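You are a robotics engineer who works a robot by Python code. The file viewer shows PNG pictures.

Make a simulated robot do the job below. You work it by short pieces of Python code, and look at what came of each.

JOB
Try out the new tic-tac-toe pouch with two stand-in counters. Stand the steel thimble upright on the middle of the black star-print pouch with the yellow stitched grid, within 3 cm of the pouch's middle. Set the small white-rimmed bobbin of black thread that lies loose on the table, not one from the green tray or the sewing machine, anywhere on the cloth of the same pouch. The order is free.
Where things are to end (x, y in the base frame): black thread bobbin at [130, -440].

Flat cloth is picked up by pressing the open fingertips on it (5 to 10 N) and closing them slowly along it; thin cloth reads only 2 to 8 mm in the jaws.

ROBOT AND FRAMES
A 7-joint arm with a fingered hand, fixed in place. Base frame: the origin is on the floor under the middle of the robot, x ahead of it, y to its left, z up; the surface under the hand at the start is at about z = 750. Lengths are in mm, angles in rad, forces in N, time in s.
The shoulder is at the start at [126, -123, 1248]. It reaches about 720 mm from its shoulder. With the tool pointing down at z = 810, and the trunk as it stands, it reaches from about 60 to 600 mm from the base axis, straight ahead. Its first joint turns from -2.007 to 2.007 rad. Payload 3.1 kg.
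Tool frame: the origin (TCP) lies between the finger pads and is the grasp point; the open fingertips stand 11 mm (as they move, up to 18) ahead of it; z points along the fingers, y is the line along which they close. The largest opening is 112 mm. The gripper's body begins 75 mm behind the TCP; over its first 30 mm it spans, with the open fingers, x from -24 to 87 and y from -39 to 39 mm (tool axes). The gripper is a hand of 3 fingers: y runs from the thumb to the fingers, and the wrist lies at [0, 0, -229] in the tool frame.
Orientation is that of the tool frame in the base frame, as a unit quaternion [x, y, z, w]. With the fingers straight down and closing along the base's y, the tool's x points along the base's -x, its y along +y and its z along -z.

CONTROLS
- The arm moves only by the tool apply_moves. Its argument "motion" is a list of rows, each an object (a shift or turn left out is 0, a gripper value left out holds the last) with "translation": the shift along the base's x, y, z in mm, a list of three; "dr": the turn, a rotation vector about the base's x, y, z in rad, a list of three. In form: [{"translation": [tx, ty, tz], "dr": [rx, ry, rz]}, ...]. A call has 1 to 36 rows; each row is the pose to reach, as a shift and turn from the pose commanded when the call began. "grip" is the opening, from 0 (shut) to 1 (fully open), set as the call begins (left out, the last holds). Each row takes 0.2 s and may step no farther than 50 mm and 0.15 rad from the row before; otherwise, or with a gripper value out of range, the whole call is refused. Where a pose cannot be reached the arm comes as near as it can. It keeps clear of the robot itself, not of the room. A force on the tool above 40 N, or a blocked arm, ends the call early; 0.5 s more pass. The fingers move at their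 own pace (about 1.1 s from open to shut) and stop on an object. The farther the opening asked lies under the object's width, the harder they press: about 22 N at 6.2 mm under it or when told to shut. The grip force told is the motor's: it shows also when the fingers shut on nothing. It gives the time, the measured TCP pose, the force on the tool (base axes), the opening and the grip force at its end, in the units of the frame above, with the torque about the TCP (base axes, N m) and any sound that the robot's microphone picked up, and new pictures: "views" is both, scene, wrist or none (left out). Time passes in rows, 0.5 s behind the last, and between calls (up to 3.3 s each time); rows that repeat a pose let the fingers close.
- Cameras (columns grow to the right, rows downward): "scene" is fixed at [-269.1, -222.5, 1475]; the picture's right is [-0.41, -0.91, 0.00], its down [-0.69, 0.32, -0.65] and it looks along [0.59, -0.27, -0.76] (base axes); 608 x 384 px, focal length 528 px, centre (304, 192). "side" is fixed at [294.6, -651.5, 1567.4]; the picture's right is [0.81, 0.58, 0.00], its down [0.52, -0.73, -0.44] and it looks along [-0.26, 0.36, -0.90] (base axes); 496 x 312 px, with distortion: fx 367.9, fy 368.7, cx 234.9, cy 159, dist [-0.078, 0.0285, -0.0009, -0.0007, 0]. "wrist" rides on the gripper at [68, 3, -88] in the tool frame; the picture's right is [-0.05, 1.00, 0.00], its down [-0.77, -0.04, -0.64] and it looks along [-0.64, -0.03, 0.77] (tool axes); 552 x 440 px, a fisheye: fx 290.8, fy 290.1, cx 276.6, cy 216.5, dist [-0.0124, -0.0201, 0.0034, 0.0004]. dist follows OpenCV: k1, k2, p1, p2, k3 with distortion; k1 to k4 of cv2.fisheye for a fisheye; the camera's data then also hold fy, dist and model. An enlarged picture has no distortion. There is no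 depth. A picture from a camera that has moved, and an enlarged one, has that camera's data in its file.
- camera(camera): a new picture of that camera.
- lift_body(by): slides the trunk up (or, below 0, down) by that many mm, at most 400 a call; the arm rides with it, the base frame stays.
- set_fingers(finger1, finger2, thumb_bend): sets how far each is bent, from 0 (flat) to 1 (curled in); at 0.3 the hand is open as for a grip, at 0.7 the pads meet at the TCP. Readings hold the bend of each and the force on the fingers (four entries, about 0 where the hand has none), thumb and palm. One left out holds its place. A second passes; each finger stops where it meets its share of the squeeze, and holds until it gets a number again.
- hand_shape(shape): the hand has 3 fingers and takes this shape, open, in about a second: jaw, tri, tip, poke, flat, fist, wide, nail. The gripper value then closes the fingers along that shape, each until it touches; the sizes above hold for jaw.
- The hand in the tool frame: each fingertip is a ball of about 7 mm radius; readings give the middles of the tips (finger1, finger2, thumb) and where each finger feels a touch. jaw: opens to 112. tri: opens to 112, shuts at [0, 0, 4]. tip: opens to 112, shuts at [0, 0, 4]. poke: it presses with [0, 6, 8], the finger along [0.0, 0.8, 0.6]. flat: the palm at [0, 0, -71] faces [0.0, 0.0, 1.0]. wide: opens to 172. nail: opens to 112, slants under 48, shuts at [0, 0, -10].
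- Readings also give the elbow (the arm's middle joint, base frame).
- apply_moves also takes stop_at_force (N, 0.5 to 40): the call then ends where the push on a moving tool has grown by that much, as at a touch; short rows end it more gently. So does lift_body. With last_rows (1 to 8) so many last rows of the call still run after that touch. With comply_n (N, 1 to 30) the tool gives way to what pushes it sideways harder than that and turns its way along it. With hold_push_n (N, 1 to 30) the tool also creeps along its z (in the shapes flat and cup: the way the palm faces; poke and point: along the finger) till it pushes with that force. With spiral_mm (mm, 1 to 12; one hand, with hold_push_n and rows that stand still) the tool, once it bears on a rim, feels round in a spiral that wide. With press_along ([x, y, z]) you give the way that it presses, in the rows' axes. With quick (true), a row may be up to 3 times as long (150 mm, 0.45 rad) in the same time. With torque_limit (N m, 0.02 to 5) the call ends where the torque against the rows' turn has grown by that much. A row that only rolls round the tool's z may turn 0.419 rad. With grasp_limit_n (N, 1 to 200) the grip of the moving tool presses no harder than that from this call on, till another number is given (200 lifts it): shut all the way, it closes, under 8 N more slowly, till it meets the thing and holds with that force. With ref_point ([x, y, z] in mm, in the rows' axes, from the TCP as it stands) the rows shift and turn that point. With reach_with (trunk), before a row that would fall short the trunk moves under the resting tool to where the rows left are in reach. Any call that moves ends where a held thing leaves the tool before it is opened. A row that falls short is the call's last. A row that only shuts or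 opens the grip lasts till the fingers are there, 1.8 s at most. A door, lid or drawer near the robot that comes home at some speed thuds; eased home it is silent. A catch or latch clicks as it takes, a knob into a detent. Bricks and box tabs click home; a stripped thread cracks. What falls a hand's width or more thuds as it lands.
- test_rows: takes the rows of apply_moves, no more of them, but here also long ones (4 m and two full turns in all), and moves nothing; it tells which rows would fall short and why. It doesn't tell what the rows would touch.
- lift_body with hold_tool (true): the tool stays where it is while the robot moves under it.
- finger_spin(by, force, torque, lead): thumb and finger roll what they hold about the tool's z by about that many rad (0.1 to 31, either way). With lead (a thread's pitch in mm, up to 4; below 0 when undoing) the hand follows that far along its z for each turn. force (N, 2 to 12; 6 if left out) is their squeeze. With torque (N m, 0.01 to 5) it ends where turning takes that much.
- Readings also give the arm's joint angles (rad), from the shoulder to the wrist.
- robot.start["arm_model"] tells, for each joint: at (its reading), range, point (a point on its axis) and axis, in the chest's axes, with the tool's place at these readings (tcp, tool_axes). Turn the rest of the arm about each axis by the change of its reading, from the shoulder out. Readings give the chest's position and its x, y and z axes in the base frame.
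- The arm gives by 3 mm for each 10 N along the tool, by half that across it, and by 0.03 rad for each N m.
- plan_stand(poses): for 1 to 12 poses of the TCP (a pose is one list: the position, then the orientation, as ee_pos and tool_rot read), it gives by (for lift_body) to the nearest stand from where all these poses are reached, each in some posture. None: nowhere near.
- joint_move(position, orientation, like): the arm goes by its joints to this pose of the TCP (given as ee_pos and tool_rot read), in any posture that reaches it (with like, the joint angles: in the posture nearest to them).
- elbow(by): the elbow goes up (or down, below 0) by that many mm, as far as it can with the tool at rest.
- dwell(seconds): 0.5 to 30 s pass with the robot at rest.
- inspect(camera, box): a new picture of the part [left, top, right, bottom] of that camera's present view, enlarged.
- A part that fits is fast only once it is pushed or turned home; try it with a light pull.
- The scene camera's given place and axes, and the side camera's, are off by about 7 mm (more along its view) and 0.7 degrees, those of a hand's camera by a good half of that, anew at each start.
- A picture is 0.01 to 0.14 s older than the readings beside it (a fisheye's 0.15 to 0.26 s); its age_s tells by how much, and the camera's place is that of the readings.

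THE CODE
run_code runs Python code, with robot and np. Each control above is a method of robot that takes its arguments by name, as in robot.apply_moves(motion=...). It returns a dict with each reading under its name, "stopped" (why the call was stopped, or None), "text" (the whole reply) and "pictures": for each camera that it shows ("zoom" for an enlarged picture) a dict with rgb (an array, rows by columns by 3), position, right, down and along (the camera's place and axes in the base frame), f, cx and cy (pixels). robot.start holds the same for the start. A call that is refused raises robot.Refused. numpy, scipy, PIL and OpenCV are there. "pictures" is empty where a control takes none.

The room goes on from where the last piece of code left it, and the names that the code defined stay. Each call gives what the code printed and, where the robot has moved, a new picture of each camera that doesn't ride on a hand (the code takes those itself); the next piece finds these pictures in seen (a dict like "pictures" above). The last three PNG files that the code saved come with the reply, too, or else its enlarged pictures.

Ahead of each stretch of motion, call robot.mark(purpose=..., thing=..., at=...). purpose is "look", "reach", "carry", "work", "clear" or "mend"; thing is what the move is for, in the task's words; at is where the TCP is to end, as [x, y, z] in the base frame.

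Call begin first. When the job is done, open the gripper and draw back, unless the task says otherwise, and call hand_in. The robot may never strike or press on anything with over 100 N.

Request:
begin()

```text
The code runs in /workdir/runs/start0.
time_s: 0.0
ee_pos: [161.0, -327.4, 974.0]
tool_rot: [0.0, 1.0, 0.0, -0.001]
contact_force: [0.2, 0.1, 0.2]
wrist_torque: [0.04, 0.0, 0.02]
grip_width: 111.8
gripper_force: 0.1
shape: jaw
bend: [0.3, 0.3, 0.3]
finger forces: [0.0, 0.0, 0.0, 0.0, 0.0, 0.1]
fingertips: [[10.0, 62.0, 4.7], [-9.7, 62.0, 4.6], [0.4, -62.7, 3.9]]
joint angles: [1.077, 0.326, 0.681, 2.461, -0.787, 0.0, -2.185]
elbow: [157.5, -292.4, 1429.8]
trunk travel left (down, up): [-845.0, 145.0]
chest position: [0.9, -1.8, 1268.4]
chest axes: [[1.0, -0.0004, 0.0], [0.0004, 1.0, 0.0013], [0.0, -0.0013, 1.0]]
at 0 s; pictures: scene, side
```

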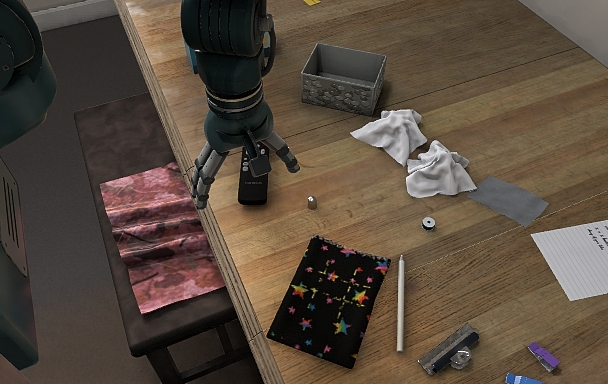

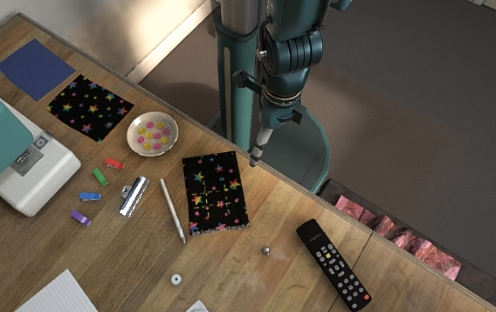

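```python
import numpy as np, cv2, json
from PIL import Image
S=robot.start
print(S.keys())
for k,v in S.items():
    if k not in('pictures','text'): print(k,v)
for k,p in S['pictures'].items():
    print(k,{a:b for a,b in p.items() if a!='rgb'}, p['rgb'].shape)
z1=robot.inspect(camera='scene',box=[250,170,470,384])
print(z1['text'])
print({a:b for a,b in z1['pictures']['zoom'].items() if a!='rgb'}, z1['pictures']['zoom']['rgb'].shape)
z2=robot.inspect(camera='side',box=[140,130,320,312])
w=robot.camera(camera='wrist')
Image.fromarray(z1['pictures']['zoom']['rgb']).save('a.png')
Image.fromarray(z2['pictures']['zoom']['rgb']).save('b.png')
Image.fromarray(w['pictures']['wrist']['rgb']).save('c.png')
print({a:b for a,b in w['pictures']['wrist'].items() if a!='rgb'})
```

```text
dict_keys(['stopped', 'text', 'time_s', 'ee_pos', 'tool_rot', 'contact_force', 'wrist_torque', 'grip_width', 'gripper_force', 'shape', 'bend', 'finger forces', 'fingertips', 'joint angles', 'elbow', 'trunk travel left (down, up)', 'chest position', 'chest axes', 'pictures', 'arm_model'])
stopped None
time_s 0.0
ee_pos [161.0, -327.4, 974.0]
tool_rot [0.0, 1.0, 0.0, -0.001]
contact_force [0.2, 0.1, 0.2]
wrist_torque [0.04, 0.0, 0.02]
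grip_width 111.8
gripper_force 0.1
shape jaw
bend [0.3, 0.3, 0.3]
finger forces [0.0, 0.0, 0.0, 0.0, 0.0, 0.1]
fingertips [[10.0, 62.0, 4.7], [-9.7, 62.0, 4.6], [0.4, -62.7, 3.9]]
joint angles [1.077, 0.326, 0.681, 2.461, -0.787, 0.0, -2.185]
elbow [157.5, -292.4, 1429.8]
trunk travel left (down, up) [-845.0, 145.0]
chest position [0.9, -1.8, 1268.4]
chest axes [[1.0, -0.0004, 0.0], [0.0004, 1.0, 0.0013], [0.0, -0.0013, 1.0]]
arm_model {'at': [1.07704, 0.32603, 0.68068, 2.46161, -0.78784, -0.00087, -2.18585], 'range': [[-1.95477, 1.95477], [-2.35619, 2.35619], [-0.31416, 2.70526], [0.03491, 2.56563], [-2.86234, 2.86234], [-2.00713, 2.00713], [-3.00197, 3.00197]], 'point': [[60.0, 1.5, -99.9], [126.3, -121.7, -19.7], [126.3, -121.6, 0.3], [155.4, -293.2, 162.5], [161.0, -326.2, 89.8], [160.9, -326.3, -64.7], [161.0, -326.4, -134.7]], 'axis': [[0.0, -0.0013, -1.0], [0.0, -0.0013, -1.0], [0.986, 0.1668, -0.0002], [0.986, 0.1668, -0.0002], [-0.0001, -0.0007, -1.0], [0.5773, 0.8166, -0.0006], [0.0006, -0.0012, -1.0]], 'slides': [False, False, False, False, False, False, False], 'tcp': [161.1, -326.5, -293.4], 'tool_axes': [[-1.0, 0.0004, -0.0006], [0.0004, 1.0, -0.0012], [0.0006, -0.0012, -1.0]]}
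scene {'position': array([-269.1, -222.5, 1475. ]), 'right': array([-0.4143, -0.9101,  0.    ]), 'down': array([-0.6922,  0.3151, -0.6493]), 'along': array([ 0.591 , -0.269 , -0.7605]), 'f': 527.5, 'cx': 304.0, 'cy': 192.0, 'age_s': 0.042} (384, 608, 3)
wrist {'position': array([  93.7, -325.5, 1060.7]), 'right': array([0.0468, 0.9989, 0.0027]), 'down': array([ 0.77  , -0.0378,  0.637 ]), 'along': array([ 0.6364, -0.0277, -0.7709]), 'f': 290.8, 'cx': 276.6, 'cy': 216.5, 'fy': 290.1, 'dist': array([-0.0124, -0.0201,  0.0034,  0.0004]), 'model': 'fisheye', 'age_s': 0.236} (440, 552, 3)
side {'position': array([ 294.6, -651.5, 1567.4]), 'right': array([0.8144, 0.5803, 0.    ]), 'down': array([ 0.5209, -0.7311, -0.4407]), 'along': array([-0.2557,  0.359 , -0.8976]), 'f': 367.9, 'cx': 234.9, 'cy': 159.0, 'fy': 368.7, 'dist': array([-0.078 ,  0.0285, -0.0009, -0.0007,  0.    ]), 'model': 'radial', 'age_s': 0.038} (312, 496, 3)
1.79 times; it has an f, cx and cy of its own
{'position': array([-269.1, -222.5, 1475. ]), 'right': array([-0.4143, -0.9101,  0.    ]), 'down': array([-0.6922,  0.3151, -0.6493]), 'along': array([ 0.591 , -0.269 , -0.7605]), 'f': 946.6, 'cx': 203.5, 'cy': 39.5, 'age_s': 0.042} (384, 608, 3)
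{'position': array([  93.7, -325.5, 1060.7]), 'right': array([0.0468, 0.9989, 0.0027]), 'down': array([ 0.77  , -0.0378,  0.637 ]), 'along': array([ 0.6364, -0.0277, -0.7709]), 'f': 290.8, 'cx': 276.6, 'cy': 216.5, 'fy': 290.1, 'dist': array([-0.0124, -0.0201,  0.0034,  0.0004]), 'model': 'fisheye', 'age_s': 0.236}
at 0 s; pictures: a.png, b.png, c.png
```

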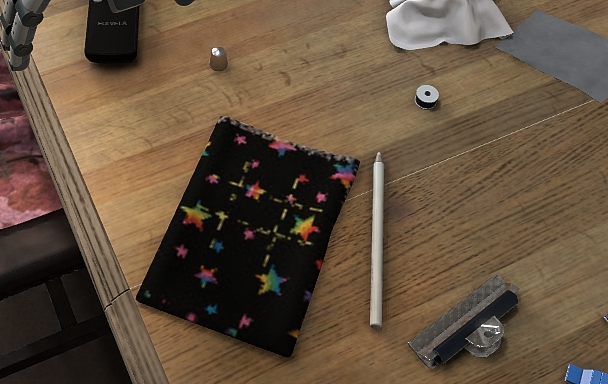

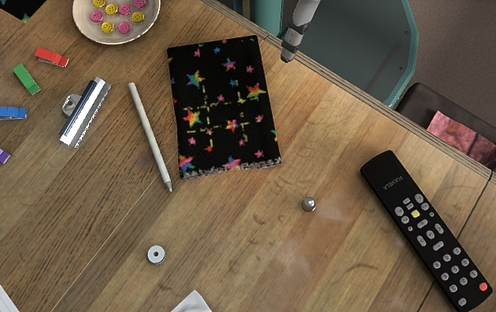

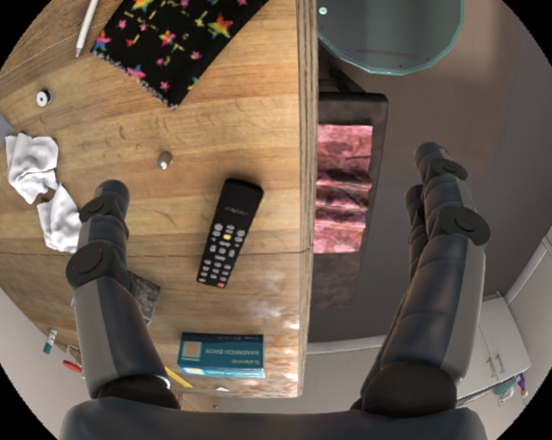

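```python
def zoom(cam,box):
    r=robot.inspect(camera=cam,box=box); return r['pictures']['zoom']
Z={}
Z['sc_t']=zoom('scene',[282,180,342,224])
Z['sd_t']=zoom('side',[236,228,296,272])
Z['wr_t']=zoom('wrist',[130,130,200,186])
for n,k in zip('abc',['sc_t','sd_t','wr_t']):
    Image.fromarray(Z[k]['rgb']).save(n+'.png'); print(k,{a:b for a,b in Z[k].items() if a!='rgb'},Z[k]['rgb'].shape)
```

```text
sc_t {'position': array([-269.1, -222.5, 1475. ]), 'right': array([-0.4143, -0.9101,  0.    ]), 'down': array([-0.6922,  0.3151, -0.6493]), 'along': array([ 0.591 , -0.269 , -0.7605]), 'f': 4603.8, 'cx': 234.2, 'cy': 104.7, 'age_s': 0.042} (384, 608, 3)
sd_t {'position': array([ 294.6, -651.5, 1567.4]), 'right': array([0.8144, 0.5803, 0.    ]), 'down': array([ 0.5209, -0.7311, -0.4407]), 'along': array([-0.2557,  0.359 , -0.8976]), 'f': 2556.4, 'cx': 29.5, 'cy': -480.3, 'age_s': 0.038} (312, 496, 3)
wr_t {'position': array([  93.7, -325.5, 1060.7]), 'right': array([0.0468, 0.9989, 0.0027]), 'down': array([ 0.77  , -0.0378,  0.637 ]), 'along': array([ 0.6364, -0.0277, -0.7709]), 'f': 1811.5, 'cx': 1042.3, 'cy': 682.1, 'age_s': 0.236} (552, 552, 3)
at 0 s; pictures: a.png, b.png, c.png
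```

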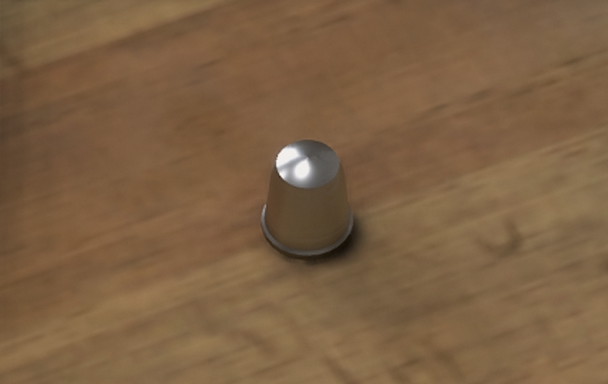

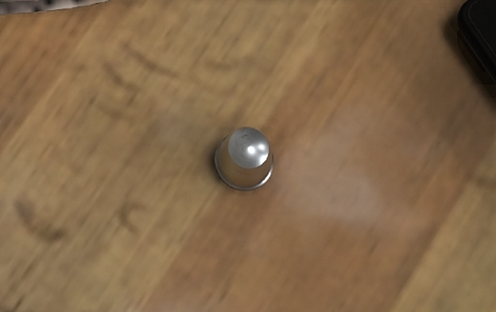

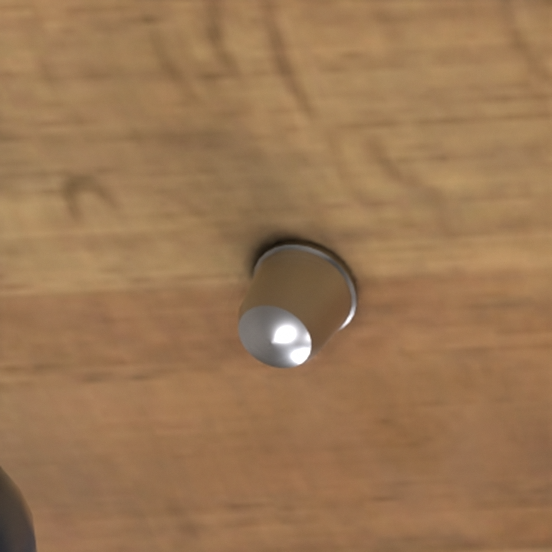

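```python
Z['sc_b']=zoom('scene',[399,202,459,246])
Z['sd_b']=zoom('side',[146,258,206,302])
Z['wr_b']=zoom('wrist',[10,70,80,126])
for n,k in zip('abc',['sc_b','sd_b','wr_b']):
    Image.fromarray(Z[k]['rgb']).save(n+'.png'); print(k,{a:b for a,b in Z[k].items() if a!='rgb'},Z[k]['rgb'].shape)
```

```text
sc_b {'position': array([-269.1, -222.5, 1475. ]), 'right': array([-0.4143, -0.9101,  0.    ]), 'down': array([-0.6922,  0.3151, -0.6493]), 'along': array([ 0.591 , -0.269 , -0.7605]), 'f': 4603.8, 'cx': -786.9, 'cy': -87.3, 'age_s': 0.042} (384, 608, 3)
sd_b {'position': array([ 294.6, -651.5, 1567.4]), 'right': array([0.8144, 0.5803, 0.    ]), 'down': array([ 0.5209, -0.7311, -0.4407]), 'along': array([-0.2557,  0.359 , -0.8976]), 'f': 2512.1, 'cx': 655.5, 'cy': -679.1, 'age_s': 0.038} (312, 496, 3)
wr_b {'position': array([  93.7, -325.5, 1060.7]), 'right': array([0.0468, 0.9989, 0.0027]), 'down': array([ 0.77  , -0.0378,  0.637 ]), 'along': array([ 0.6364, -0.0277, -0.7709]), 'f': 681.7, 'cx': 1133.5, 'cy': 722.2, 'age_s': 0.236} (552, 552, 3)
at 0 s; pictures: a.png, b.png, c.png
```

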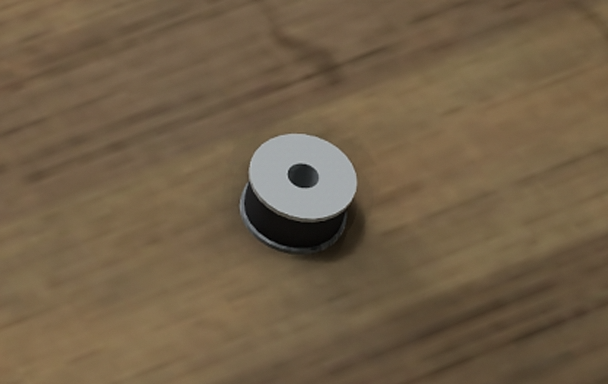

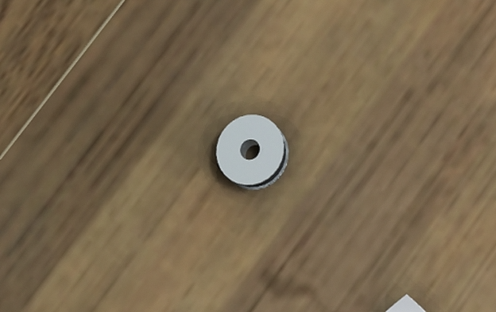

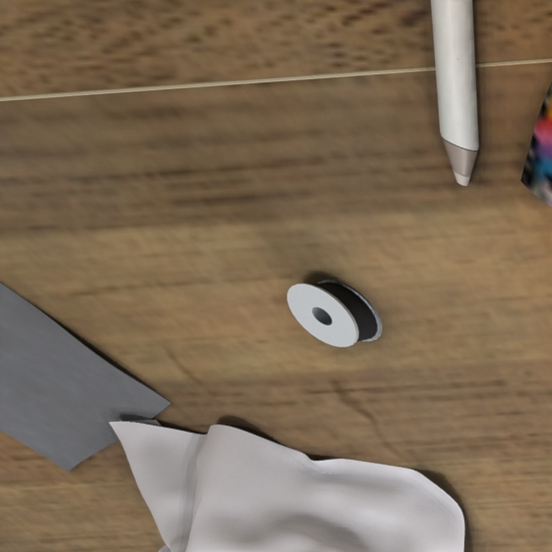

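```python
Z['sc_p']=zoom('scene',[240,225,420,380])
Z['sd_p']=zoom('side',[150,140,280,250])
Z['wr_p']=zoom('wrist',[70,0,280,130])
for n,k in zip('abc',['sc_p','sd_p','wr_p']):
    Image.fromarray(Z[k]['rgb']).save(n+'.png'); print(k,{a:b for a,b in Z[k].items() if a!='rgb'},Z[k]['rgb'].shape)
```

```text
sc_p {'position': array([-269.1, -222.5, 1475. ]), 'right': array([-0.4143, -0.9101,  0.    ]), 'down': array([-0.6922,  0.3151, -0.6493]), 'along': array([ 0.591 , -0.269 , -0.7605]), 'f': 1306.9, 'cx': 239.6, 'cy': -81.8, 'age_s': 0.042} (384, 608, 3)
sd_p {'position': array([ 294.6, -651.5, 1567.4]), 'right': array([0.8144, 0.5803, 0.    ]), 'down': array([ 0.5209, -0.7311, -0.4407]), 'along': array([-0.2557,  0.359 , -0.8976]), 'f': 1036.4, 'cx': 304.7, 'cy': 53.4, 'age_s': 0.038} (312, 496, 3)
wr_p {'position': array([  93.7, -325.5, 1060.7]), 'right': array([0.0468, 0.9989, 0.0027]), 'down': array([ 0.77  , -0.0378,  0.637 ]), 'along': array([ 0.6364, -0.0277, -0.7709]), 'f': 436.0, 'cx': 545.4, 'cy': 629.4, 'age_s': 0.236} (552, 552, 3)
at 0 s; pictures: a.png, b.png, c.png
```

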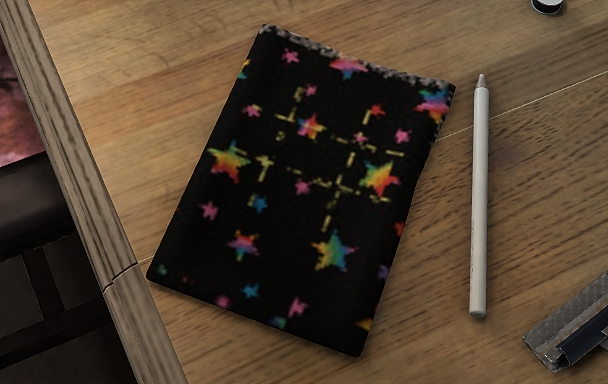

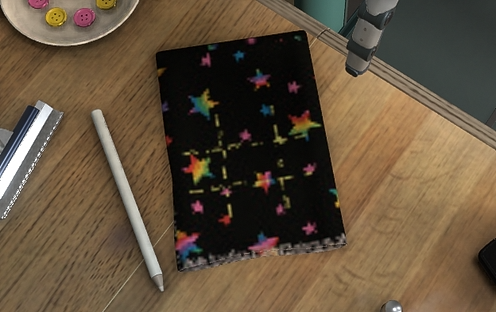

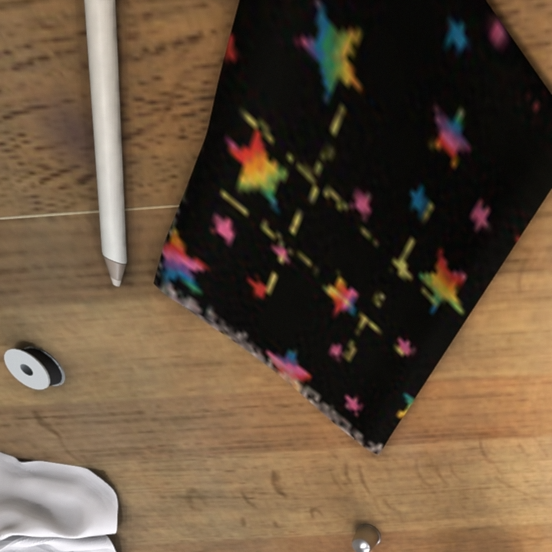

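```python
def ray(p,u,v):
    d=np.array(p['right'])*(u-p['cx'])/p['f']+np.array(p['down'])*(v-p['cy'])/p['f']+np.array(p['along'])
    return np.array(p['position'],float), d/np.linalg.norm(d)
def onz(p,u,v,z):
    o,d=ray(p,u,v); return o+d*(z-o[2])/d[2]
def tri(obs):
    A=np.zeros((3,3));b=np.zeros(3)
    R=[ray(*o) for o in obs]
    for o,d in R:
        M=np.eye(3)-np.outer(d,d);A+=M;b+=M@o
    x=np.linalg.solve(A,b)
    return x,[round(float(np.linalg.norm(np.cross(x-o,d))),1) for o,d in R]
def proj(p,X):
    d=np.array(X)-p['position']; z=d@p['along']
    return np.array([p['cx']+p['f']*(d@p['right'])/z,p['cy']+p['f']*(d@p['down'])/z])
np.set_printoptions(precision=1,suppress=True)
pts={'thimble top':[(Z['sc_t'],308,162),(Z['sd_t'],249,147),(Z['wr_t'],275,337)],
'thimble base':[(Z['sc_t'],307.5,221),(Z['sd_t'],244,162),(Z['wr_t'],305,290)],
'bob top':[(Z['sc_b'],303,176),(Z['sd_b'],250,149),(Z['wr_b'],322,315)],
'c1':[(Z['sc_p'],263,25),(Z['sd_p'],346,244),(Z['wr_p'],378,454)],
'c2':[(Z['sc_p'],455,85),(Z['sd_p'],178,271),(Z['wr_p'],155,285)],
'c3':[(Z['sc_p'],360,357),(Z['sd_p'],156,52)],
'c4':[(Z['sc_p'],146,277),(Z['sd_p'],305,31)],
'pen tip':[(Z['sc_p'],481,74),(Z['sd_p'],162,291),(Z['wr_p'],117,286)],
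'pink mid':[(Z['sc_p'],302,187),(Z['sd_p'],245,135),(Z['wr_p'],362,203)],
'blue':[(Z['sc_p'],259,203),(Z['sd_p'],266,110),(Z['wr_p'],419,199)],
'pink2':[(Z['sc_p'],209,210),(Z['sd_p'],294,87),(Z['wr_p'],481,215)],
'pink3':[(Z['sc_p'],291,56),(Z['sd_p'],309,228),(Z['wr_p'],352,404)],
'pink4':[(Z['sc_p'],402,135),(Z['sd_p'],197,207),(Z['wr_p'],223,229)],
}
for k,o in pts.items():
    print(k,*tri(o), [onz(*q,750)[:2] for q in o])
```

```text
thimble top [ 248.4 -471.5  776.9] [5.8, 0.8, 6.0] [array([ 274. , -486.3]), array([ 247.5, -465. ]), array([ 257.1, -479.8])]
thimble base [ 248.6 -472.   758.4] [5.6, 0.7, 5.9] [array([ 259.9, -479.6]), array([ 248.8, -469.9]), array([ 247.6, -471. ])]
bob top [ 128.4 -632.6  768. ] [4.2, 1.1, 4.9] [array([ 142.9, -646.5]), array([ 125.7, -632.4]), array([ 126.2, -646.9])]
c1 [ 188.7 -446.3  760.4] [5.5, 1.2, 6.3] [array([ 200.5, -453.8]), array([ 188.1, -444.6]), array([ 187. , -445.2])]
c2 [  94.  -540.3  760.7] [4.7, 1.6, 5.5] [array([ 104.3, -548.1]), array([  91.6, -540.4]), array([  90.4, -542.7])]
c3 [ -37.9 -402.9  765.9] [1.7, 1.7] [array([ -31.7, -405.5]), array([ -45.5, -399.3])]
c4 [  54.9 -312.1  766.7] [1.5, 1.5] [array([  63.5, -313.1]), array([  49.1, -306.4])]
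pen tip [  93.8 -560.   761.7] [4.6, 1.6, 5.4] [array([ 104.6, -568.2]), array([  91.3, -560.2]), array([  89.8, -564.1])]
pink mid [  68.2 -417.5  763.7] [3.8, 2.9, 5.6] [array([  78.7, -423.3]), array([  65.2, -416.5]), array([  63.3, -417. ])]
blue [  68.8 -389.1  764.9] [3.7, 3.5, 6.0] [array([  79.7, -394.4]), array([  66.1, -387.7]), array([  63.2, -387.6])]
pink2 [  76.  -359.4  767.8] [3.3, 3.5, 5.9] [array([  88.1, -364.5]), array([  73. , -356.3]), array([  70.6, -356.9])]
pink3 [ 157.3 -452.6  762. ] [5.1, 1.6, 6.1] [array([ 169.7, -460. ]), array([ 156.2, -451.1]), array([ 155.1, -452.8])]
pink4 [  74.4 -490.3  763.6] [4.4, 2.3, 5.7] [array([  85.5, -497.9]), array([  71.2, -489.9]), array([  69.6, -492.9])]
at 0 s; pictures: none, as the robot has not moved
```

```python
p0=np.array(S['ee_pos'])
way=[[128,-633,840],[128,-633,762],[128,-633,810],[130,-440,810],[130,-440,775],[130,-440,820],[248,-472,820],[248,-472,765],[248,-472,820],[75,-425,820],[75,-425,778],[75,-425,900]]
r=robot.test_rows(motion=[{'translation':list(map(float,np.array(w)-p0))} for w in way])
print(r['text'])
r=robot.plan_stand(poses=[w+[0,1,0,0] for w in way]); print(r['text'])
Z['wr_f']=zoom('wrist',[60,100,500,330])
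Z['sc_f']=zoom('scene',[170,120,320,220])
Z['sd_f']=zoom('side',[220,90,320,180])
for n,k in zip('abc',['wr_f','sc_f','sd_f']):
    Image.fromarray(Z[k]['rgb']).save(n+'.png')
    p=Z[k]
    from scipy.spatial.transform import Rotation as Rot
    R=Rot.from_quat(S['tool_rot']).as_matrix()
    print(k,[proj(p,p0+R@np.array(t)) for t in S['fingertips']],p['f'])
```

```text
would fall short: row 1, 2, 3, 4 (row 1: joint 7 at its end (1 is at the shoulder); short by 70.0 mm and 0.0 rad; another posture of the arm reaches the last pose; with reach_with the robot looks for a place from which the rows are in reach)
fingertips at the last pose, as now bent (base frame): [[65.0, -364.0, 895.0], [85.0, -364.0, 895.0], [75.0, -489.0, 896.0]]
by: None
wr_f [array([423.9, 237.4]), array([409.5, 275.5]), array([127.3, 269.5])] 261.7
sc_f [array([106.2, 352.1]), array([ 88.5, 308.5]), array([455., 210.])] 2025.7
sd_f [array([316.6,  72.3]), array([346.8,  89.4]), array([207.1, 243.2])] 1268.2
at 0 s; pictures: scene, side, a.png, b.png, c.png
```

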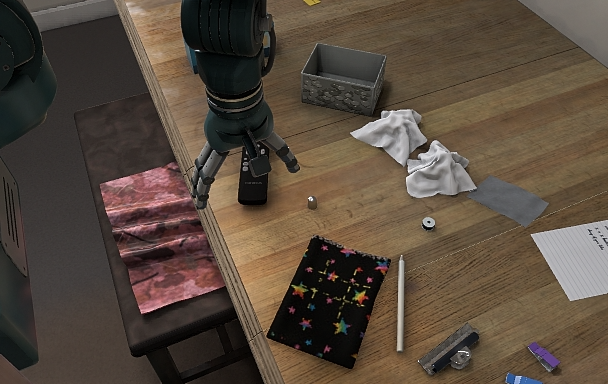

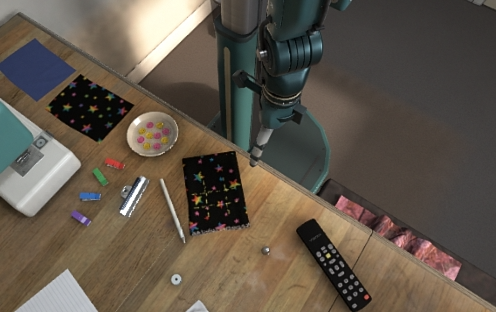

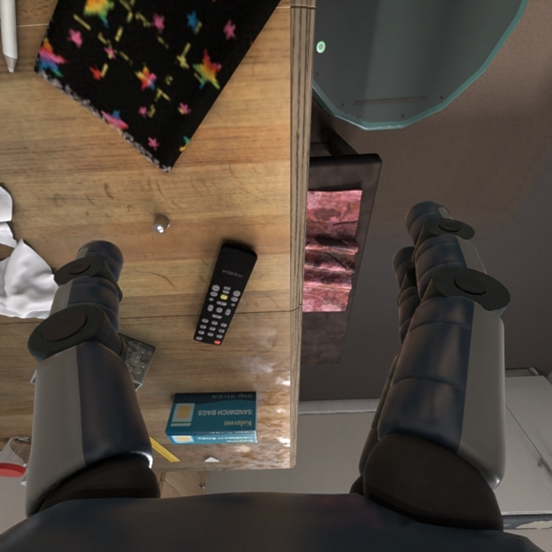

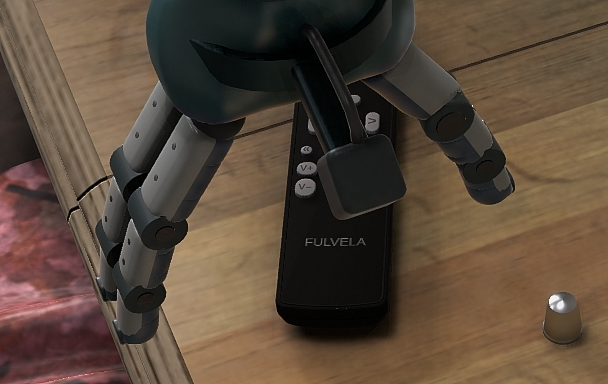

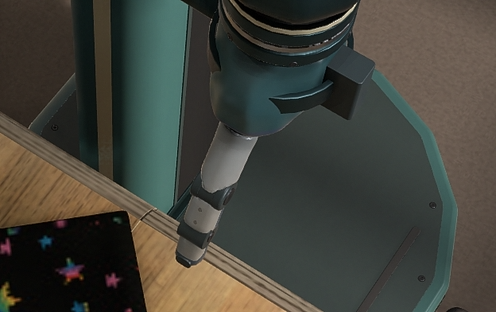

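```python
R0=Rot.from_quat([0,1,0,0])
def quat(yaw): return [float(x) for x in (Rot.from_rotvec([0,0,yaw])*R0).as_quat()]
for yaw in [-1.57,-1.2,-0.8,-0.4,0.4,0.8,1.57]:
    r=robot.test_rows(motion=[{'translation':list(map(float,np.array(w)-p0)),'dr':[0,0,yaw]} for w in way])
    print(yaw,r['text'].split('\n')[0])
    r=robot.plan_stand(poses=[w+quat(yaw) for w in way]); print('   ',r['text'])
```

```text
-1.57 would fall short: row 1, 2, 3, 4 (row 1: the arm can't take that pose from this posture; short by 70.0 mm and 0.314 rad; another posture of the arm reaches the last pose; with reach_with the robot looks for a place from which the rows are in reach)
    by: None
-1.2 would fall short: row 1, 2, 3, 4 (row 1: the arm can't take that pose from this posture; short by 71.0 mm and 0.262 rad; another posture of the arm reaches the last pose; with reach_with the robot looks for a place from which the rows are in reach)
    by: None
-0.8 would fall short: row 1, 2, 3, 4 (row 1: the arm can't take that pose from this posture; short by 70.0 mm and 0.175 rad; another posture of the arm reaches the last pose; with reach_with the robot looks for a place from which the rows are in reach)
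    by: None
-0.4 would fall short: row 1, 2, 3, 4 (row 1: the arm can't take that pose from this posture; short by 70.0 mm and 0.07 rad; another posture of the arm reaches the last pose; with reach_with the robot looks for a place from which the rows are in reach)
    by: None
0.4 would fall short: row 1, 2, 3, 4, 5, 6, 7, 10, 11, 12 (row 1: the arm would meet the robot's body; short by 160.0 mm and 0.192 rad; another posture of the arm reaches the last pose; with reach_with the robot looks for a place from which the rows are in reach)
    by: None
0.8 would fall short: row 1, 2, 3, 4, 5, 6, 7, 8, 9, 10, 11, 12 (row 1: the arm would meet the robot's body; short by 218.0 mm and 0.506 rad; another posture of the arm reaches the last pose; with reach_with the robot looks for a place from which the rows are in reach)
    by: None
1.57 would fall short: row 1, 2, 3, 4, 5, 6, 7, 8, 9, 10, 11, 12 (row 1: the arm would meet the robot's body; short by 260.0 mm and 1.204 rad; another posture of the arm reaches the last pose; with reach_with the robot looks for a place from which the rows are in reach)
    by: None
at 0 s; pictures: scene, side
```

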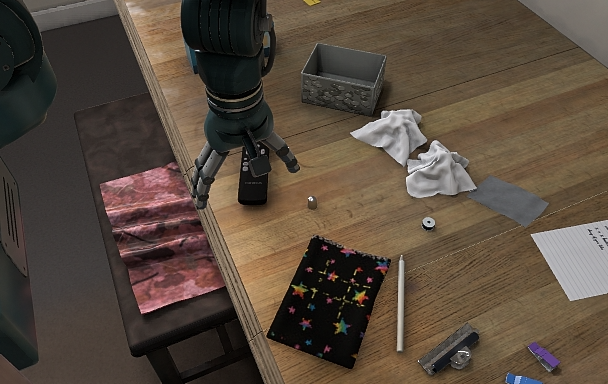

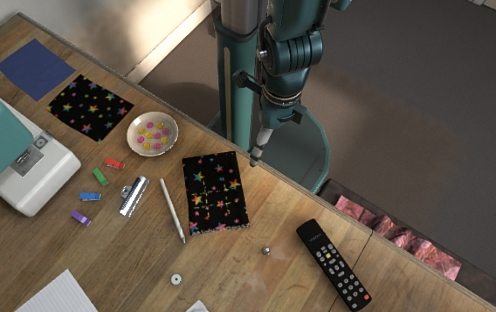

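```python
from scipy.optimize import least_squares
AM=S['arm_model']
def fk(q):
    Rm=np.eye(3);t=np.zeros(3);P=[]
    for i in range(7):
        a=np.array(AM['axis'][i]);a/=np.linalg.norm(a);p=np.array(AM['point'][i])
        P.append(Rm@p+t)
        Ri=Rot.from_rotvec(a*(q[i]-AM['at'][i])).as_matrix()
        t=Rm@(p-Ri@p)+t;Rm=Rm@Ri
    return Rm@np.array(AM['tcp'])+t, Rm@np.array(AM['tool_axes']).T, P
for q4 in [0.035,0.1,0.2,0.3,0.4,0.5]:
    q=list(AM['at']);q[3]=q4
    _,_,P=fk(q);print(q4,np.linalg.norm(P[5]-P[2]))
# small bundle adjustment
cams=['sc','sd','wr']
names=list(pts)
X0=np.array([tri(pts[k])[0] for k in names])
def adj(p,c):
    Rr=Rot.from_rotvec(c[3:]).as_matrix()
    q=dict(p);q['position']=p['position']+c[:3]
    for k in('right','down','along'):q[k]=Rr@p[k]
    return q
def res(x):
    C=x[:18].reshape(3,6);X=x[18:].reshape(-1,3);r=[]
    for i,(sp,sr) in enumerate([(5,0.008),(5,0.008),(2.5,0.005)]):
        r+=list(C[i,:3]/sp)+list(C[i,3:]/sr)
    for k,Xk in zip(names,X):
        for i,(p,u,v) in enumerate(pts[k]):
            o,d=ray(adj(p,C[i]),u,v)
            r+=list(np.cross(Xk-o,d)/0.8)
    r.append((X[names.index('thimble base')][2]-751)/3)
    r.append((X[names.index('bob top')][2]-X[names.index('thimble base')][2]-10.3)/1)
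    return np.array(r)
sol=least_squares(res,np.r_[np.zeros(18),X0.ravel()])
print(sol.cost); C=sol.x[:18].reshape(3,6); print(C[:,:3],np.degrees(C[:,3:]))
for k,X in zip(names,sol.x[18:].reshape(-1,3)): print(k,X)
```

```text
0.035 463.86313165281814
0.1 465.5289854827954
0.2 467.1316164544291
0.3 467.56702658105576
0.4 466.8341265439021
0.5 464.93474993083447
6.398173530360417
[[-6.7  2.4  2.2]
 [-0.9  0.4 -3.1]
 [ 1.9 -0.7 -1.5]] [[ 0.1  0.4  0.6]
 [ 0.1  0.1 -0.3]
 [ 0.1 -0.1 -0.1]]
thimble top [ 247.1 -468.8  772.1]
thimble base [ 247.3 -469.2  753.4]
bob top [ 126.6 -630.3  764.1]
c1 [ 187.5 -443.8  754.1]
c2 [  92.2 -538.3  755.6]
c3 [ -43.6 -398.4  756.2]
c4 [  50.2 -306.   754.7]
pen tip [  91.9 -558.   756.9]
pink mid [  66.1 -415.3  755. ]
blue [  66.6 -386.6  755. ]
pink2 [  74.  -356.4  756.7]
pink3 [ 156.  -450.3  755.6]
pink4 [  72.4 -488.5  757.2]
at 0 s; pictures: none, as the robot has not moved
```

```python
def ori(yaw_deg,tilt_deg=0):
    # yaw about the base z, then lean about the tool's y so that the fingers point away from the camera side
    return Rot.from_rotvec([0,0,np.radians(yaw_deg)])*R0*Rot.from_rotvec([0,-np.radians(tilt_deg),0])
np.set_printoptions(precision=3,suppress=True)
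print(ori(-84,10).as_matrix())
cur_p=p0.copy();cur_R=Rot.from_quat(S['tool_rot'])
def row(p,R,fp=None,fR=None):
    fp=cur_p if fp is None else fp; fR=cur_R if fR is None else fR
    return {'translation':[float(x) for x in np.array(p)-fp],'dr':[float(x) for x in (R*fR.inv()).as_rotvec()]}
for tilt in [8,9,10,11,12]:
    o=ori(-84,tilt);D=205
    W=[([127,-630,795+D],o),([127,-630,768+D],o),([127,-630,800+D],o),([130,-440,810+D],o),([130,-440,772+D],o),([130,-440,815+D],o),
       ([247,-469,800+D],ori(-45)),([247,-469,768+D],ori(-45)),([247,-469,815+D],ori(-45)),([72,-422,810+D],ori(-45)),([72,-422,772+D],ori(-45)),([72,-422,880+D],ori(-45))]
    r=robot.test_rows(motion=[row(*w) for w in W]);print(tilt,r['text'].split('\n')[0])
```

```text
[[-0.103  0.995  0.018]
 [ 0.979  0.105 -0.173]
 [-0.174  0.    -0.985]]
8 every row is in reach
9 every row is in reach
10 every row is in reach
11 every row is in reach
12 every row is in reach
at 0 s; pictures: scene, side
```

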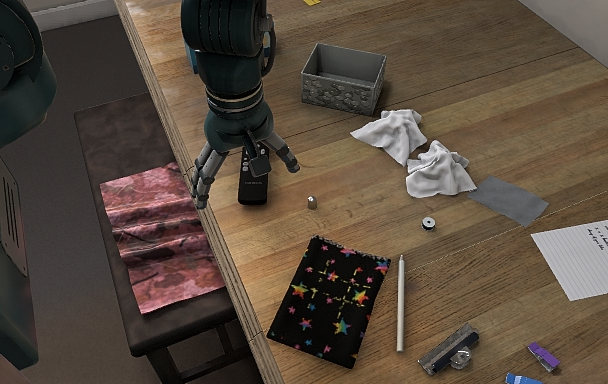

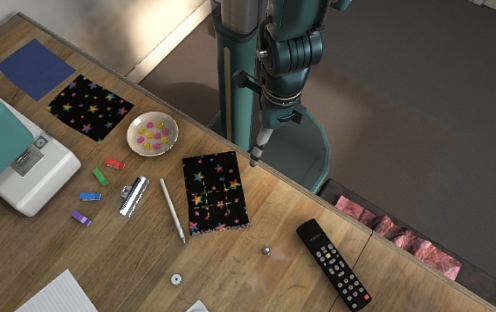

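```python
from scipy.spatial.transform import Slerp
def brief(r):
    for k in ['stopped','time_s','ee_pos','tool_rot','contact_force','grip_width','gripper_force','finger forces','fingertips','joint angles','chest position']:
        if k in r: print(k,r[k])
    for k in r:
        if 'sound' in k: print(k,r[k])
def ease(n):
    s=np.arange(1,n+1)/n; return s*s*(3-2*s)
def line(p1,R1,n):
    sl=Slerp([0,1],Rot.concatenate([cur_R,R1]))
    return [(cur_p+(np.array(p1)-cur_p)*s,sl(min(s,1.0))) for s in ease(n)]
def go(path,**kw):
    global cur_p,cur_R,last
    last=robot.apply_moves(motion=[row(p,R) for p,R in path],**kw)
    if last['stopped'] is None:
        cur_p=np.array(path[-1][0],float);cur_R=path[-1][1]
    else:
        cur_p=np.array(last['ee_pos'],float);cur_R=Rot.from_quat(last['tool_rot'])
    print(last['text'])
    return last
OB=ori(-84,10)
path=line([127,-630,995],OB,17)
print(robot.test_rows(motion=[row(*w) for w in path])['text'])
robot.mark(purpose='reach',thing='black thread bobbin',at=[127,-630,768])
r1=go(path,grip=0.28,views='wrist')
W1=r1['pictures']['wrist']
Image.fromarray(W1['rgb']).save('a.png')
print({a:b for a,b in W1.items() if a!='rgb'})
```

```text
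every row is in reach
fingertips at the last pose, as now bent (base frame): [[188.0, -615.0, 988.0], [190.0, -635.0, 992.0], [64.0, -638.0, 991.0]]
time_s: 4.8
ee_pos: [126.5, -631.0, 993.7]
tool_rot: [0.665, 0.742, -0.057, 0.065]
contact_force: [0.2, 0.7, -0.1]
wrist_torque: [-0.03, -0.02, -0.03]
grip_width: 32.0
gripper_force: 0.1
shape: jaw
bend: [0.59, 0.59, 0.58]
finger forces: [0.0, 0.0, 0.0, 0.1, 0.1, 0.0]
fingertips: [[10.6, 22.3, 4.4], [-10.0, 22.0, 3.8], [-0.7, -23.0, 2.7]]
joint angles: [1.408, 0.072, 1.314, 0.738, 0.005, 0.913, -1.593]
elbow: [103.3, -371.0, 1298.0]
joints allow a turn about the tool's z of: [4.538, -1.396]
trunk travel left (down, up): [-845.0, 145.0]
chest position: [-0.1, -3.7, 1269.4]
chest axes: [[1.0, 0.0, 0.0005], [0.0, 1.0, 0.0022], [-0.0005, -0.0022, 1.0]]
{'position': array([ 122.1, -548.5, 1069.3]), 'right': array([0.998, 0.063, 0.009]), 'down': array([ 0.035, -0.65 ,  0.759]), 'along': array([ 0.054, -0.757, -0.651]), 'f': 290.8, 'cx': 276.6, 'cy': 216.5, 'fy': 290.1, 'dist': array([-0.012, -0.02 ,  0.003,  0.   ]), 'model': 'fisheye', 'age_s': 0.258}
at 5 s; pictures: scene, side, a.png
```

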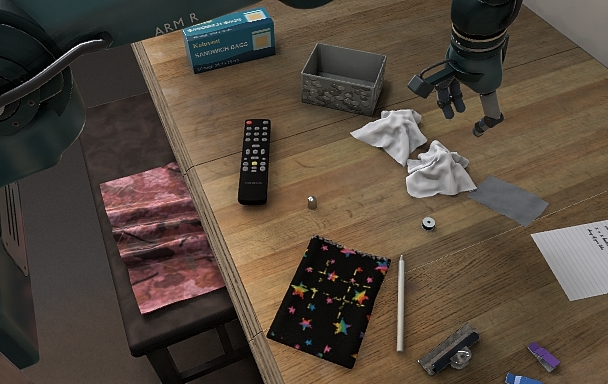

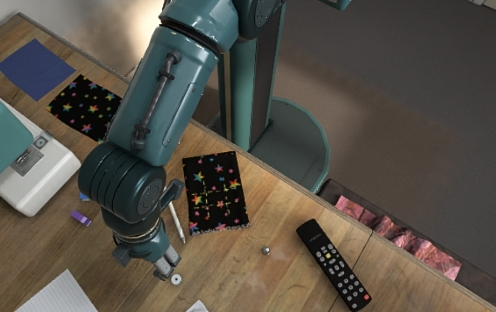

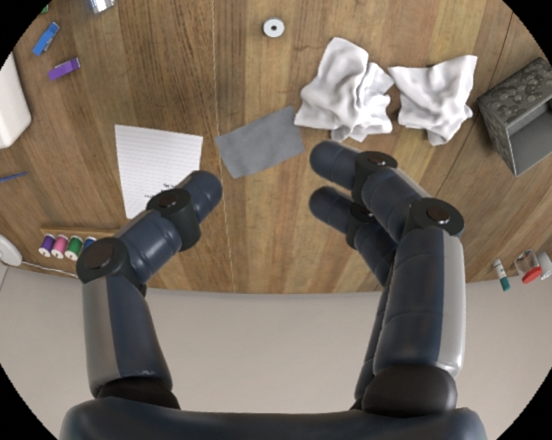

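```python
Z['w1_b']=zoom('wrist',[244,0,304,56])
Z['w1_f']=zoom('wrist',[170,110,390,260])
for n,k in zip('ab',['w1_b','w1_f']):
    Image.fromarray(Z[k]['rgb']).save(n+'.png'); print(k,{a:b for a,b in Z[k].items() if a!='rgb'})
r=robot.camera(camera='wrist');print(r['text'])
st1=r
Rm=Rot.from_quat(r1['tool_rot']).as_matrix()
print([proj(Z['w1_f'],np.array(r1['ee_pos'])+Rm@np.array(t)) for t in r1['fingertips']])
print(proj(Z['w1_b'],[126.6,-630.3,764.1]))
```

```text
w1_b {'position': array([ 122.1, -548.5, 1069.3]), 'right': array([0.998, 0.063, 0.009]), 'down': array([ 0.035, -0.65 ,  0.759]), 'along': array([ 0.054, -0.757, -0.651]), 'f': 1687.2, 'cx': 295.1, 'cy': 1600.9, 'age_s': 0.258}
w1_f {'position': array([ 122.1, -548.5, 1069.3]), 'right': array([0.998, 0.063, 0.009]), 'down': array([ 0.035, -0.65 ,  0.759]), 'along': array([ 0.054, -0.757, -0.651]), 'f': 656.9, 'cx': 266.2, 'cy': 357.7, 'age_s': 0.258}
taken
[array([389.815, 264.023]), array([380.451, 362.524]), array([126.902, 334.861])]
[273.673 446.635]
at 5 s; pictures: a.png, b.png
```

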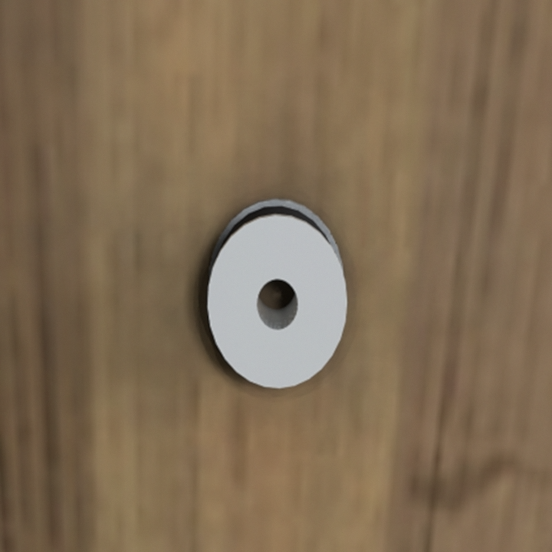

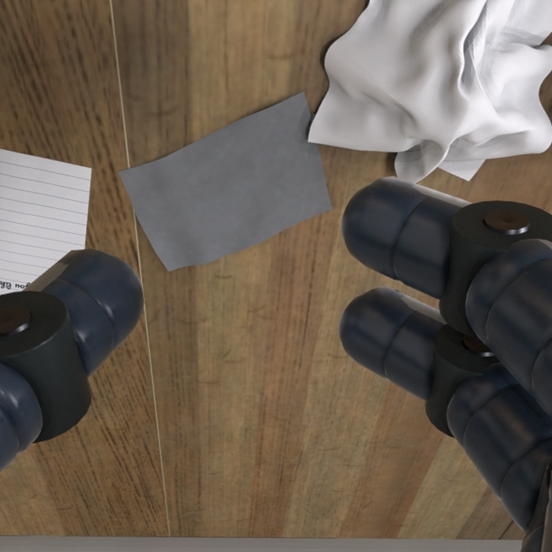

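```python
Z['w1_f1']=zoom('wrist',[295,130,375,240])
Z['w1_th']=zoom('wrist',[160,155,240,235])
Z['sc1_f']=zoom('scene',[400,60,520,145])
for n,k in zip('abc',['w1_f1','w1_th','sc1_f']):
    Image.fromarray(Z[k]['rgb']).save(n+'.png'); print(k,Z[k]['f'],Z[k]['cx'],Z[k]['cy'],[proj(Z[k],np.array(r1['ee_pos'])+Rm@np.array(t)) for t in r1['fingertips']])
```

```text
w1_f1 1359.7 -15.5 436.6 [array([240.368, 242.701]), array([220.986, 446.586]), array([-303.83 ,  389.325])]
w1_th 1806.0 781.0 421.0 [array([1120.852,  163.457]), array([1095.109,  434.263]), array([398.03 , 358.208])]
sc1_f 2383.1 -400.8 596.3 [array([218.847, 277.207]), array([273.352, 244.808]), array([351.141, 344.82 ])]
at 5 s; pictures: a.png, b.png, c.png
```

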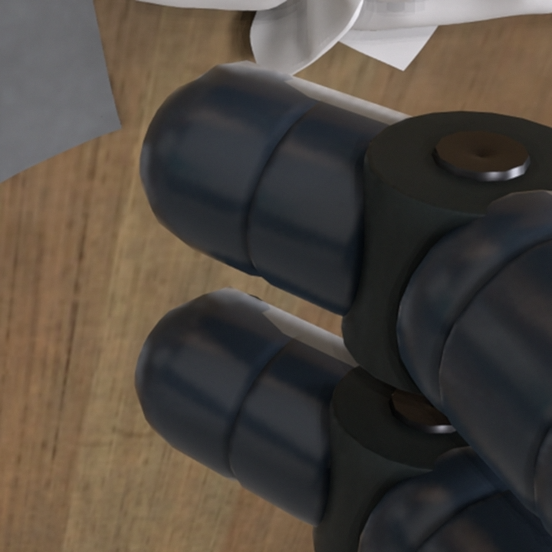

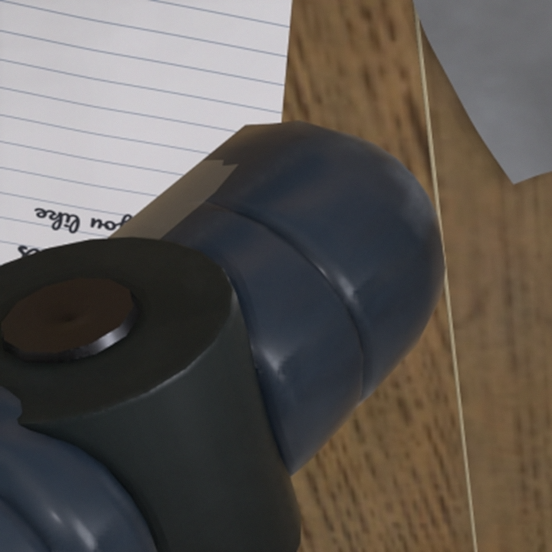

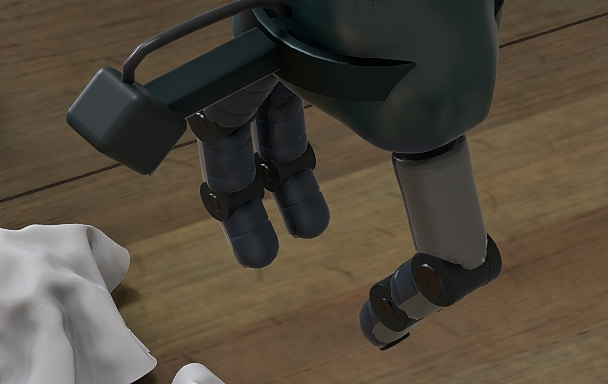

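```python
Z['w1_a']=zoom('wrist',[200,0,400,190])
Z['sc_a']=zoom('scene',[390,130,570,244])
Z['sd_a']=zoom('side',[20,150,260,312])
Z['w1_c']=zoom('wrist',[20,0,220,160])
Z['sc_c']=zoom('scene',[400,210,608,384])
for n,k in zip('abc',['w1_a','sc_a','sd_a']):
    Image.fromarray(Z[k]['rgb']).save(n+'.png')
```

```text
at 5 s; pictures: a.png, b.png, c.png
```

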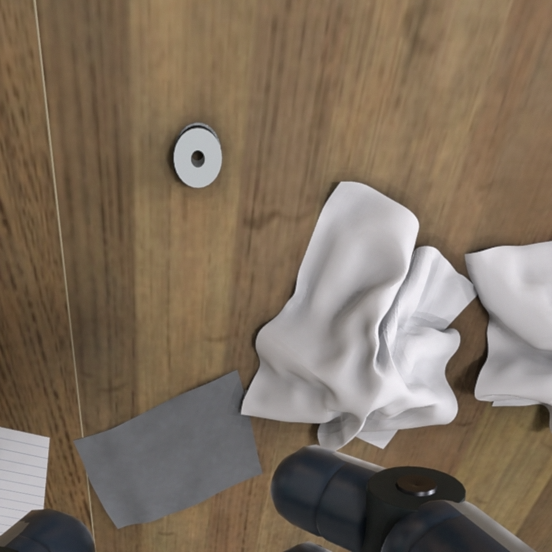

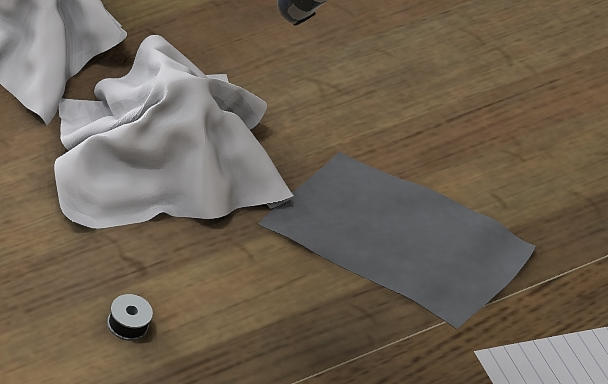

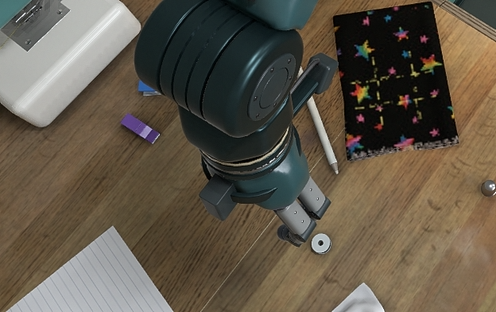

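```python
np.set_printoptions(precision=1,suppress=True)
def kind(k): return {'sc':0,'sd':1}.get(k[:2],2)
def adj2(p,c):
    B=np.array([p['right'],p['down'],p['along']]).T
    q=dict(p);q['position']=np.array(p['position'])+B@c[:3]
    Rr=Rot.from_rotvec(B@c[3:]).as_matrix()
    for k in('right','down','along'):q[k]=Rr@p[k]
    return q
OBS={'thimble top':[('sc_t',308,162),('sd_t',249,147),('wr_t',275,337)],
'thimble base':[('sc_t',307.5,221),('sd_t',244,162),('wr_t',305,290)],
'bob top':[('sc_b',303,176),('sd_b',250,149),('wr_b',322,315),('w1_b',277.5,304)],
'c1':[('sc_p',263,25),('sd_p',346,244),('wr_p',378,454)],
'c2':[('sc_p',455,85),('sd_p',178,271),('wr_p',155,285)],
'c3':[('sc_p',360,357),('sd_p',156,52)],
'c4':[('sc_p',146,277),('sd_p',305,31)],
'pen tip':[('sc_p',481,74),('sd_p',162,291),('wr_b',464,184)],
'pink mid':[('sc_p',302,187),('sd_p',245,135),('wr_p',362,203)],
'blue':[('sc_p',259,203),('sd_p',266,110),('wr_p',419,199)],
'pink2':[('sc_p',209,210),('sd_p',294,87),('wr_p',481,215)],
'pink3':[('sc_p',291,56),('sd_p',309,228),('wr_p',352,404)],
'pink4':[('sc_p',402,135),('sd_p',197,207),('wr_p',223,229)],
'g1':[('sc_a',258,223),('wr_b',170,403),('w1_a',238,370)],
'g2':[('sc_a',339,153),('wr_b',70,470),('w1_a',262,473)],
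'g3':[('sc_a',456,328),('w1_a',74,441)],
'g4':[('sc_a',536,246),('w1_a',118,528)],
'wtip':[('sc_a',294,196),('wr_b',110,422),('w1_a',241,414)],
'paper':[('sc_a',474,351),('sd_a',112,226),('w1_a',50,437)],
}
T1=[np.array(r1['ee_pos'])+Rm@np.array(t) for t in r1['fingertips']]
FIX=[(T1[0],'w1_f1',232,165,1),(T1[1],'w1_f1',215,372,1),(T1[2],'w1_th',322,250,1),
     (T1[0],'sc1_f',255,246,1.5),(T1[1],'sc1_f',307,217,1.5),(T1[2],'sc1_f',383,322,1.5)]
def BA(usefix=True,verbose=True,tab=('thimble base','g1','g2','g3','g4','paper')):
    names=list(OBS)
    X0=np.array([tri([(Z[k],u,v) for k,u,v in OBS[n]])[0] for n in names])
    def res(x):
        C=x[:18].reshape(3,6);zt=x[18];X=x[19:].reshape(-1,3);r=[]
        for i,(sp,sr) in enumerate([(7,0.012),(7,0.012),(4,0.007)]):
            r+=list(C[i,:3]/(sp*np.array([1,1,1.7])))+list(C[i,3:]/sr)
        A={k:adj2(Z[k],C[kind(k)]) for k in Z}
        for n,Xk in zip(names,X):
            for k,u,v in OBS[n]:
                o,d=ray(A[k],u,v); r+=list(np.cross(Xk-o,d)/0.7)
        if usefix:
            for P,k,u,v,s in FIX:
                o,d=ray(A[k],u,v); r+=list(np.cross(P-o,d)/s)
        for n in tab: r.append((X[names.index(n)][2]-zt-0.7)/1.0)
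        r.append((X[names.index('bob top')][2]-zt-11.2)/0.7)
        r.append((zt-750)/8)
        return np.array(r)
    sol=least_squares(res,np.r_[np.zeros(18),750,X0.ravel()])
    C=sol.x[:18].reshape(3,6);X=dict(zip(names,sol.x[19:].reshape(-1,3)))
    print('cost',sol.cost,'table',sol.x[18]);print(C[:,:3]);print(np.round(np.degrees(C[:,3:]),2).tolist())
    if verbose:
        for n in names:
            e=[]
            for k,u,v in OBS[n]:
                o,d=ray(adj2(Z[k],C[kind(k)]),u,v);e.append(round(float(np.linalg.norm(np.cross(X[n]-o,d))),1))
            print(n,X[n],e)
        for P,k,u,v,s in FIX:
            o,d=ray(adj2(Z[k],C[kind(k)]),u,v);print(k,round(float(np.linalg.norm(np.cross(P-o,d))),1),end='; ')
        print()
    else: print({n:X[n] for n in('bob top','thimble top','thimble base')})
    return C,X,sol.x[18]
C,X,zt=BA()
_=BA(False,False)
```

```text
cost 2278.8191173085293 table 823.422377284884
[[ 49.   36.7  45. ]
 [-83.4  88.5 118.2]
 [ -1.6   6.9 -11.9]]
[[2.96, -3.8, -1.45], [8.03, 5.58, -9.74], [0.21, -0.87, -1.24]]
thimble top [ 216.7 -453.5  835. ] [0.6, 2.3, 2.0]
thimble base [ 216.  -452.4  822.7] [0.7, 0.9, 1.2]
bob top [ 123.4 -595.8  828. ] [6.5, 17.1, 5.0, 6.6]
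c1 [ 166.9 -434.4  815.4] [0.6, 1.8, 2.4]
c2 [  93.3 -522.6  805.3] [1.9, 6.9, 5.4]
c3 [ -31.6 -408.8  791.4] [0.7, 0.7]
c4 [  37.6 -323.1  810.3] [3.3, 3.3]
pen tip [  94.1 -539.4  806.8] [2.2, 8.7, 6.9]
pink mid [  63.2 -416.4  801.6] [0.9, 1.5, 1.3]
blue [  61.7 -390.9  802.5] [1.2, 3.3, 2.8]
pink2 [  66.  -363.8  806.3] [0.9, 5.4, 5.0]
pink3 [ 141.6 -442.1  812.2] [0.4, 1.2, 1.6]
pink4 [  73.3 -480.8  803.5] [0.3, 3.9, 3.7]
g1 [ 141.5 -674.9  824.5] [0.3, 1.5, 1.6]
g2 [ 161.8 -730.9  826.7] [1.4, 2.1, 3.0]
g3 [  59.2 -719.7  823. ] [1.0, 0.8]
g4 [  81.  -776.9  825.4] [1.3, 0.9]
wtip [ 145.  -693.8  831. ] [0.3, 1.9, 1.7]
paper [  34.7 -706.6  837.1] [2.1, 20.0, 17.0]
w1_f1 3.5; w1_f1 2.6; w1_th 11.4; sc1_f 4.8; sc1_f 5.2; sc1_f 5.1; 
cost 1769.8275025597572 table 911.5805731251106
[[ 50.5   3.4 166.3]
 [-74.8  30.8 229.6]
 [-44.5  -0.2 -46.6]]
[[1.79, -2.07, -0.11], [8.1, 3.16, -6.37], [-0.78, -0.76, 0.75]]
{'bob top': array([  82.8, -556.7,  917.2]), 'thimble top': array([ 154.3, -458.4,  921.3]), 'thimble base': array([ 153.8, -457.6,  911.8])}
at 5 s; pictures: none, as the robot has not moved
```

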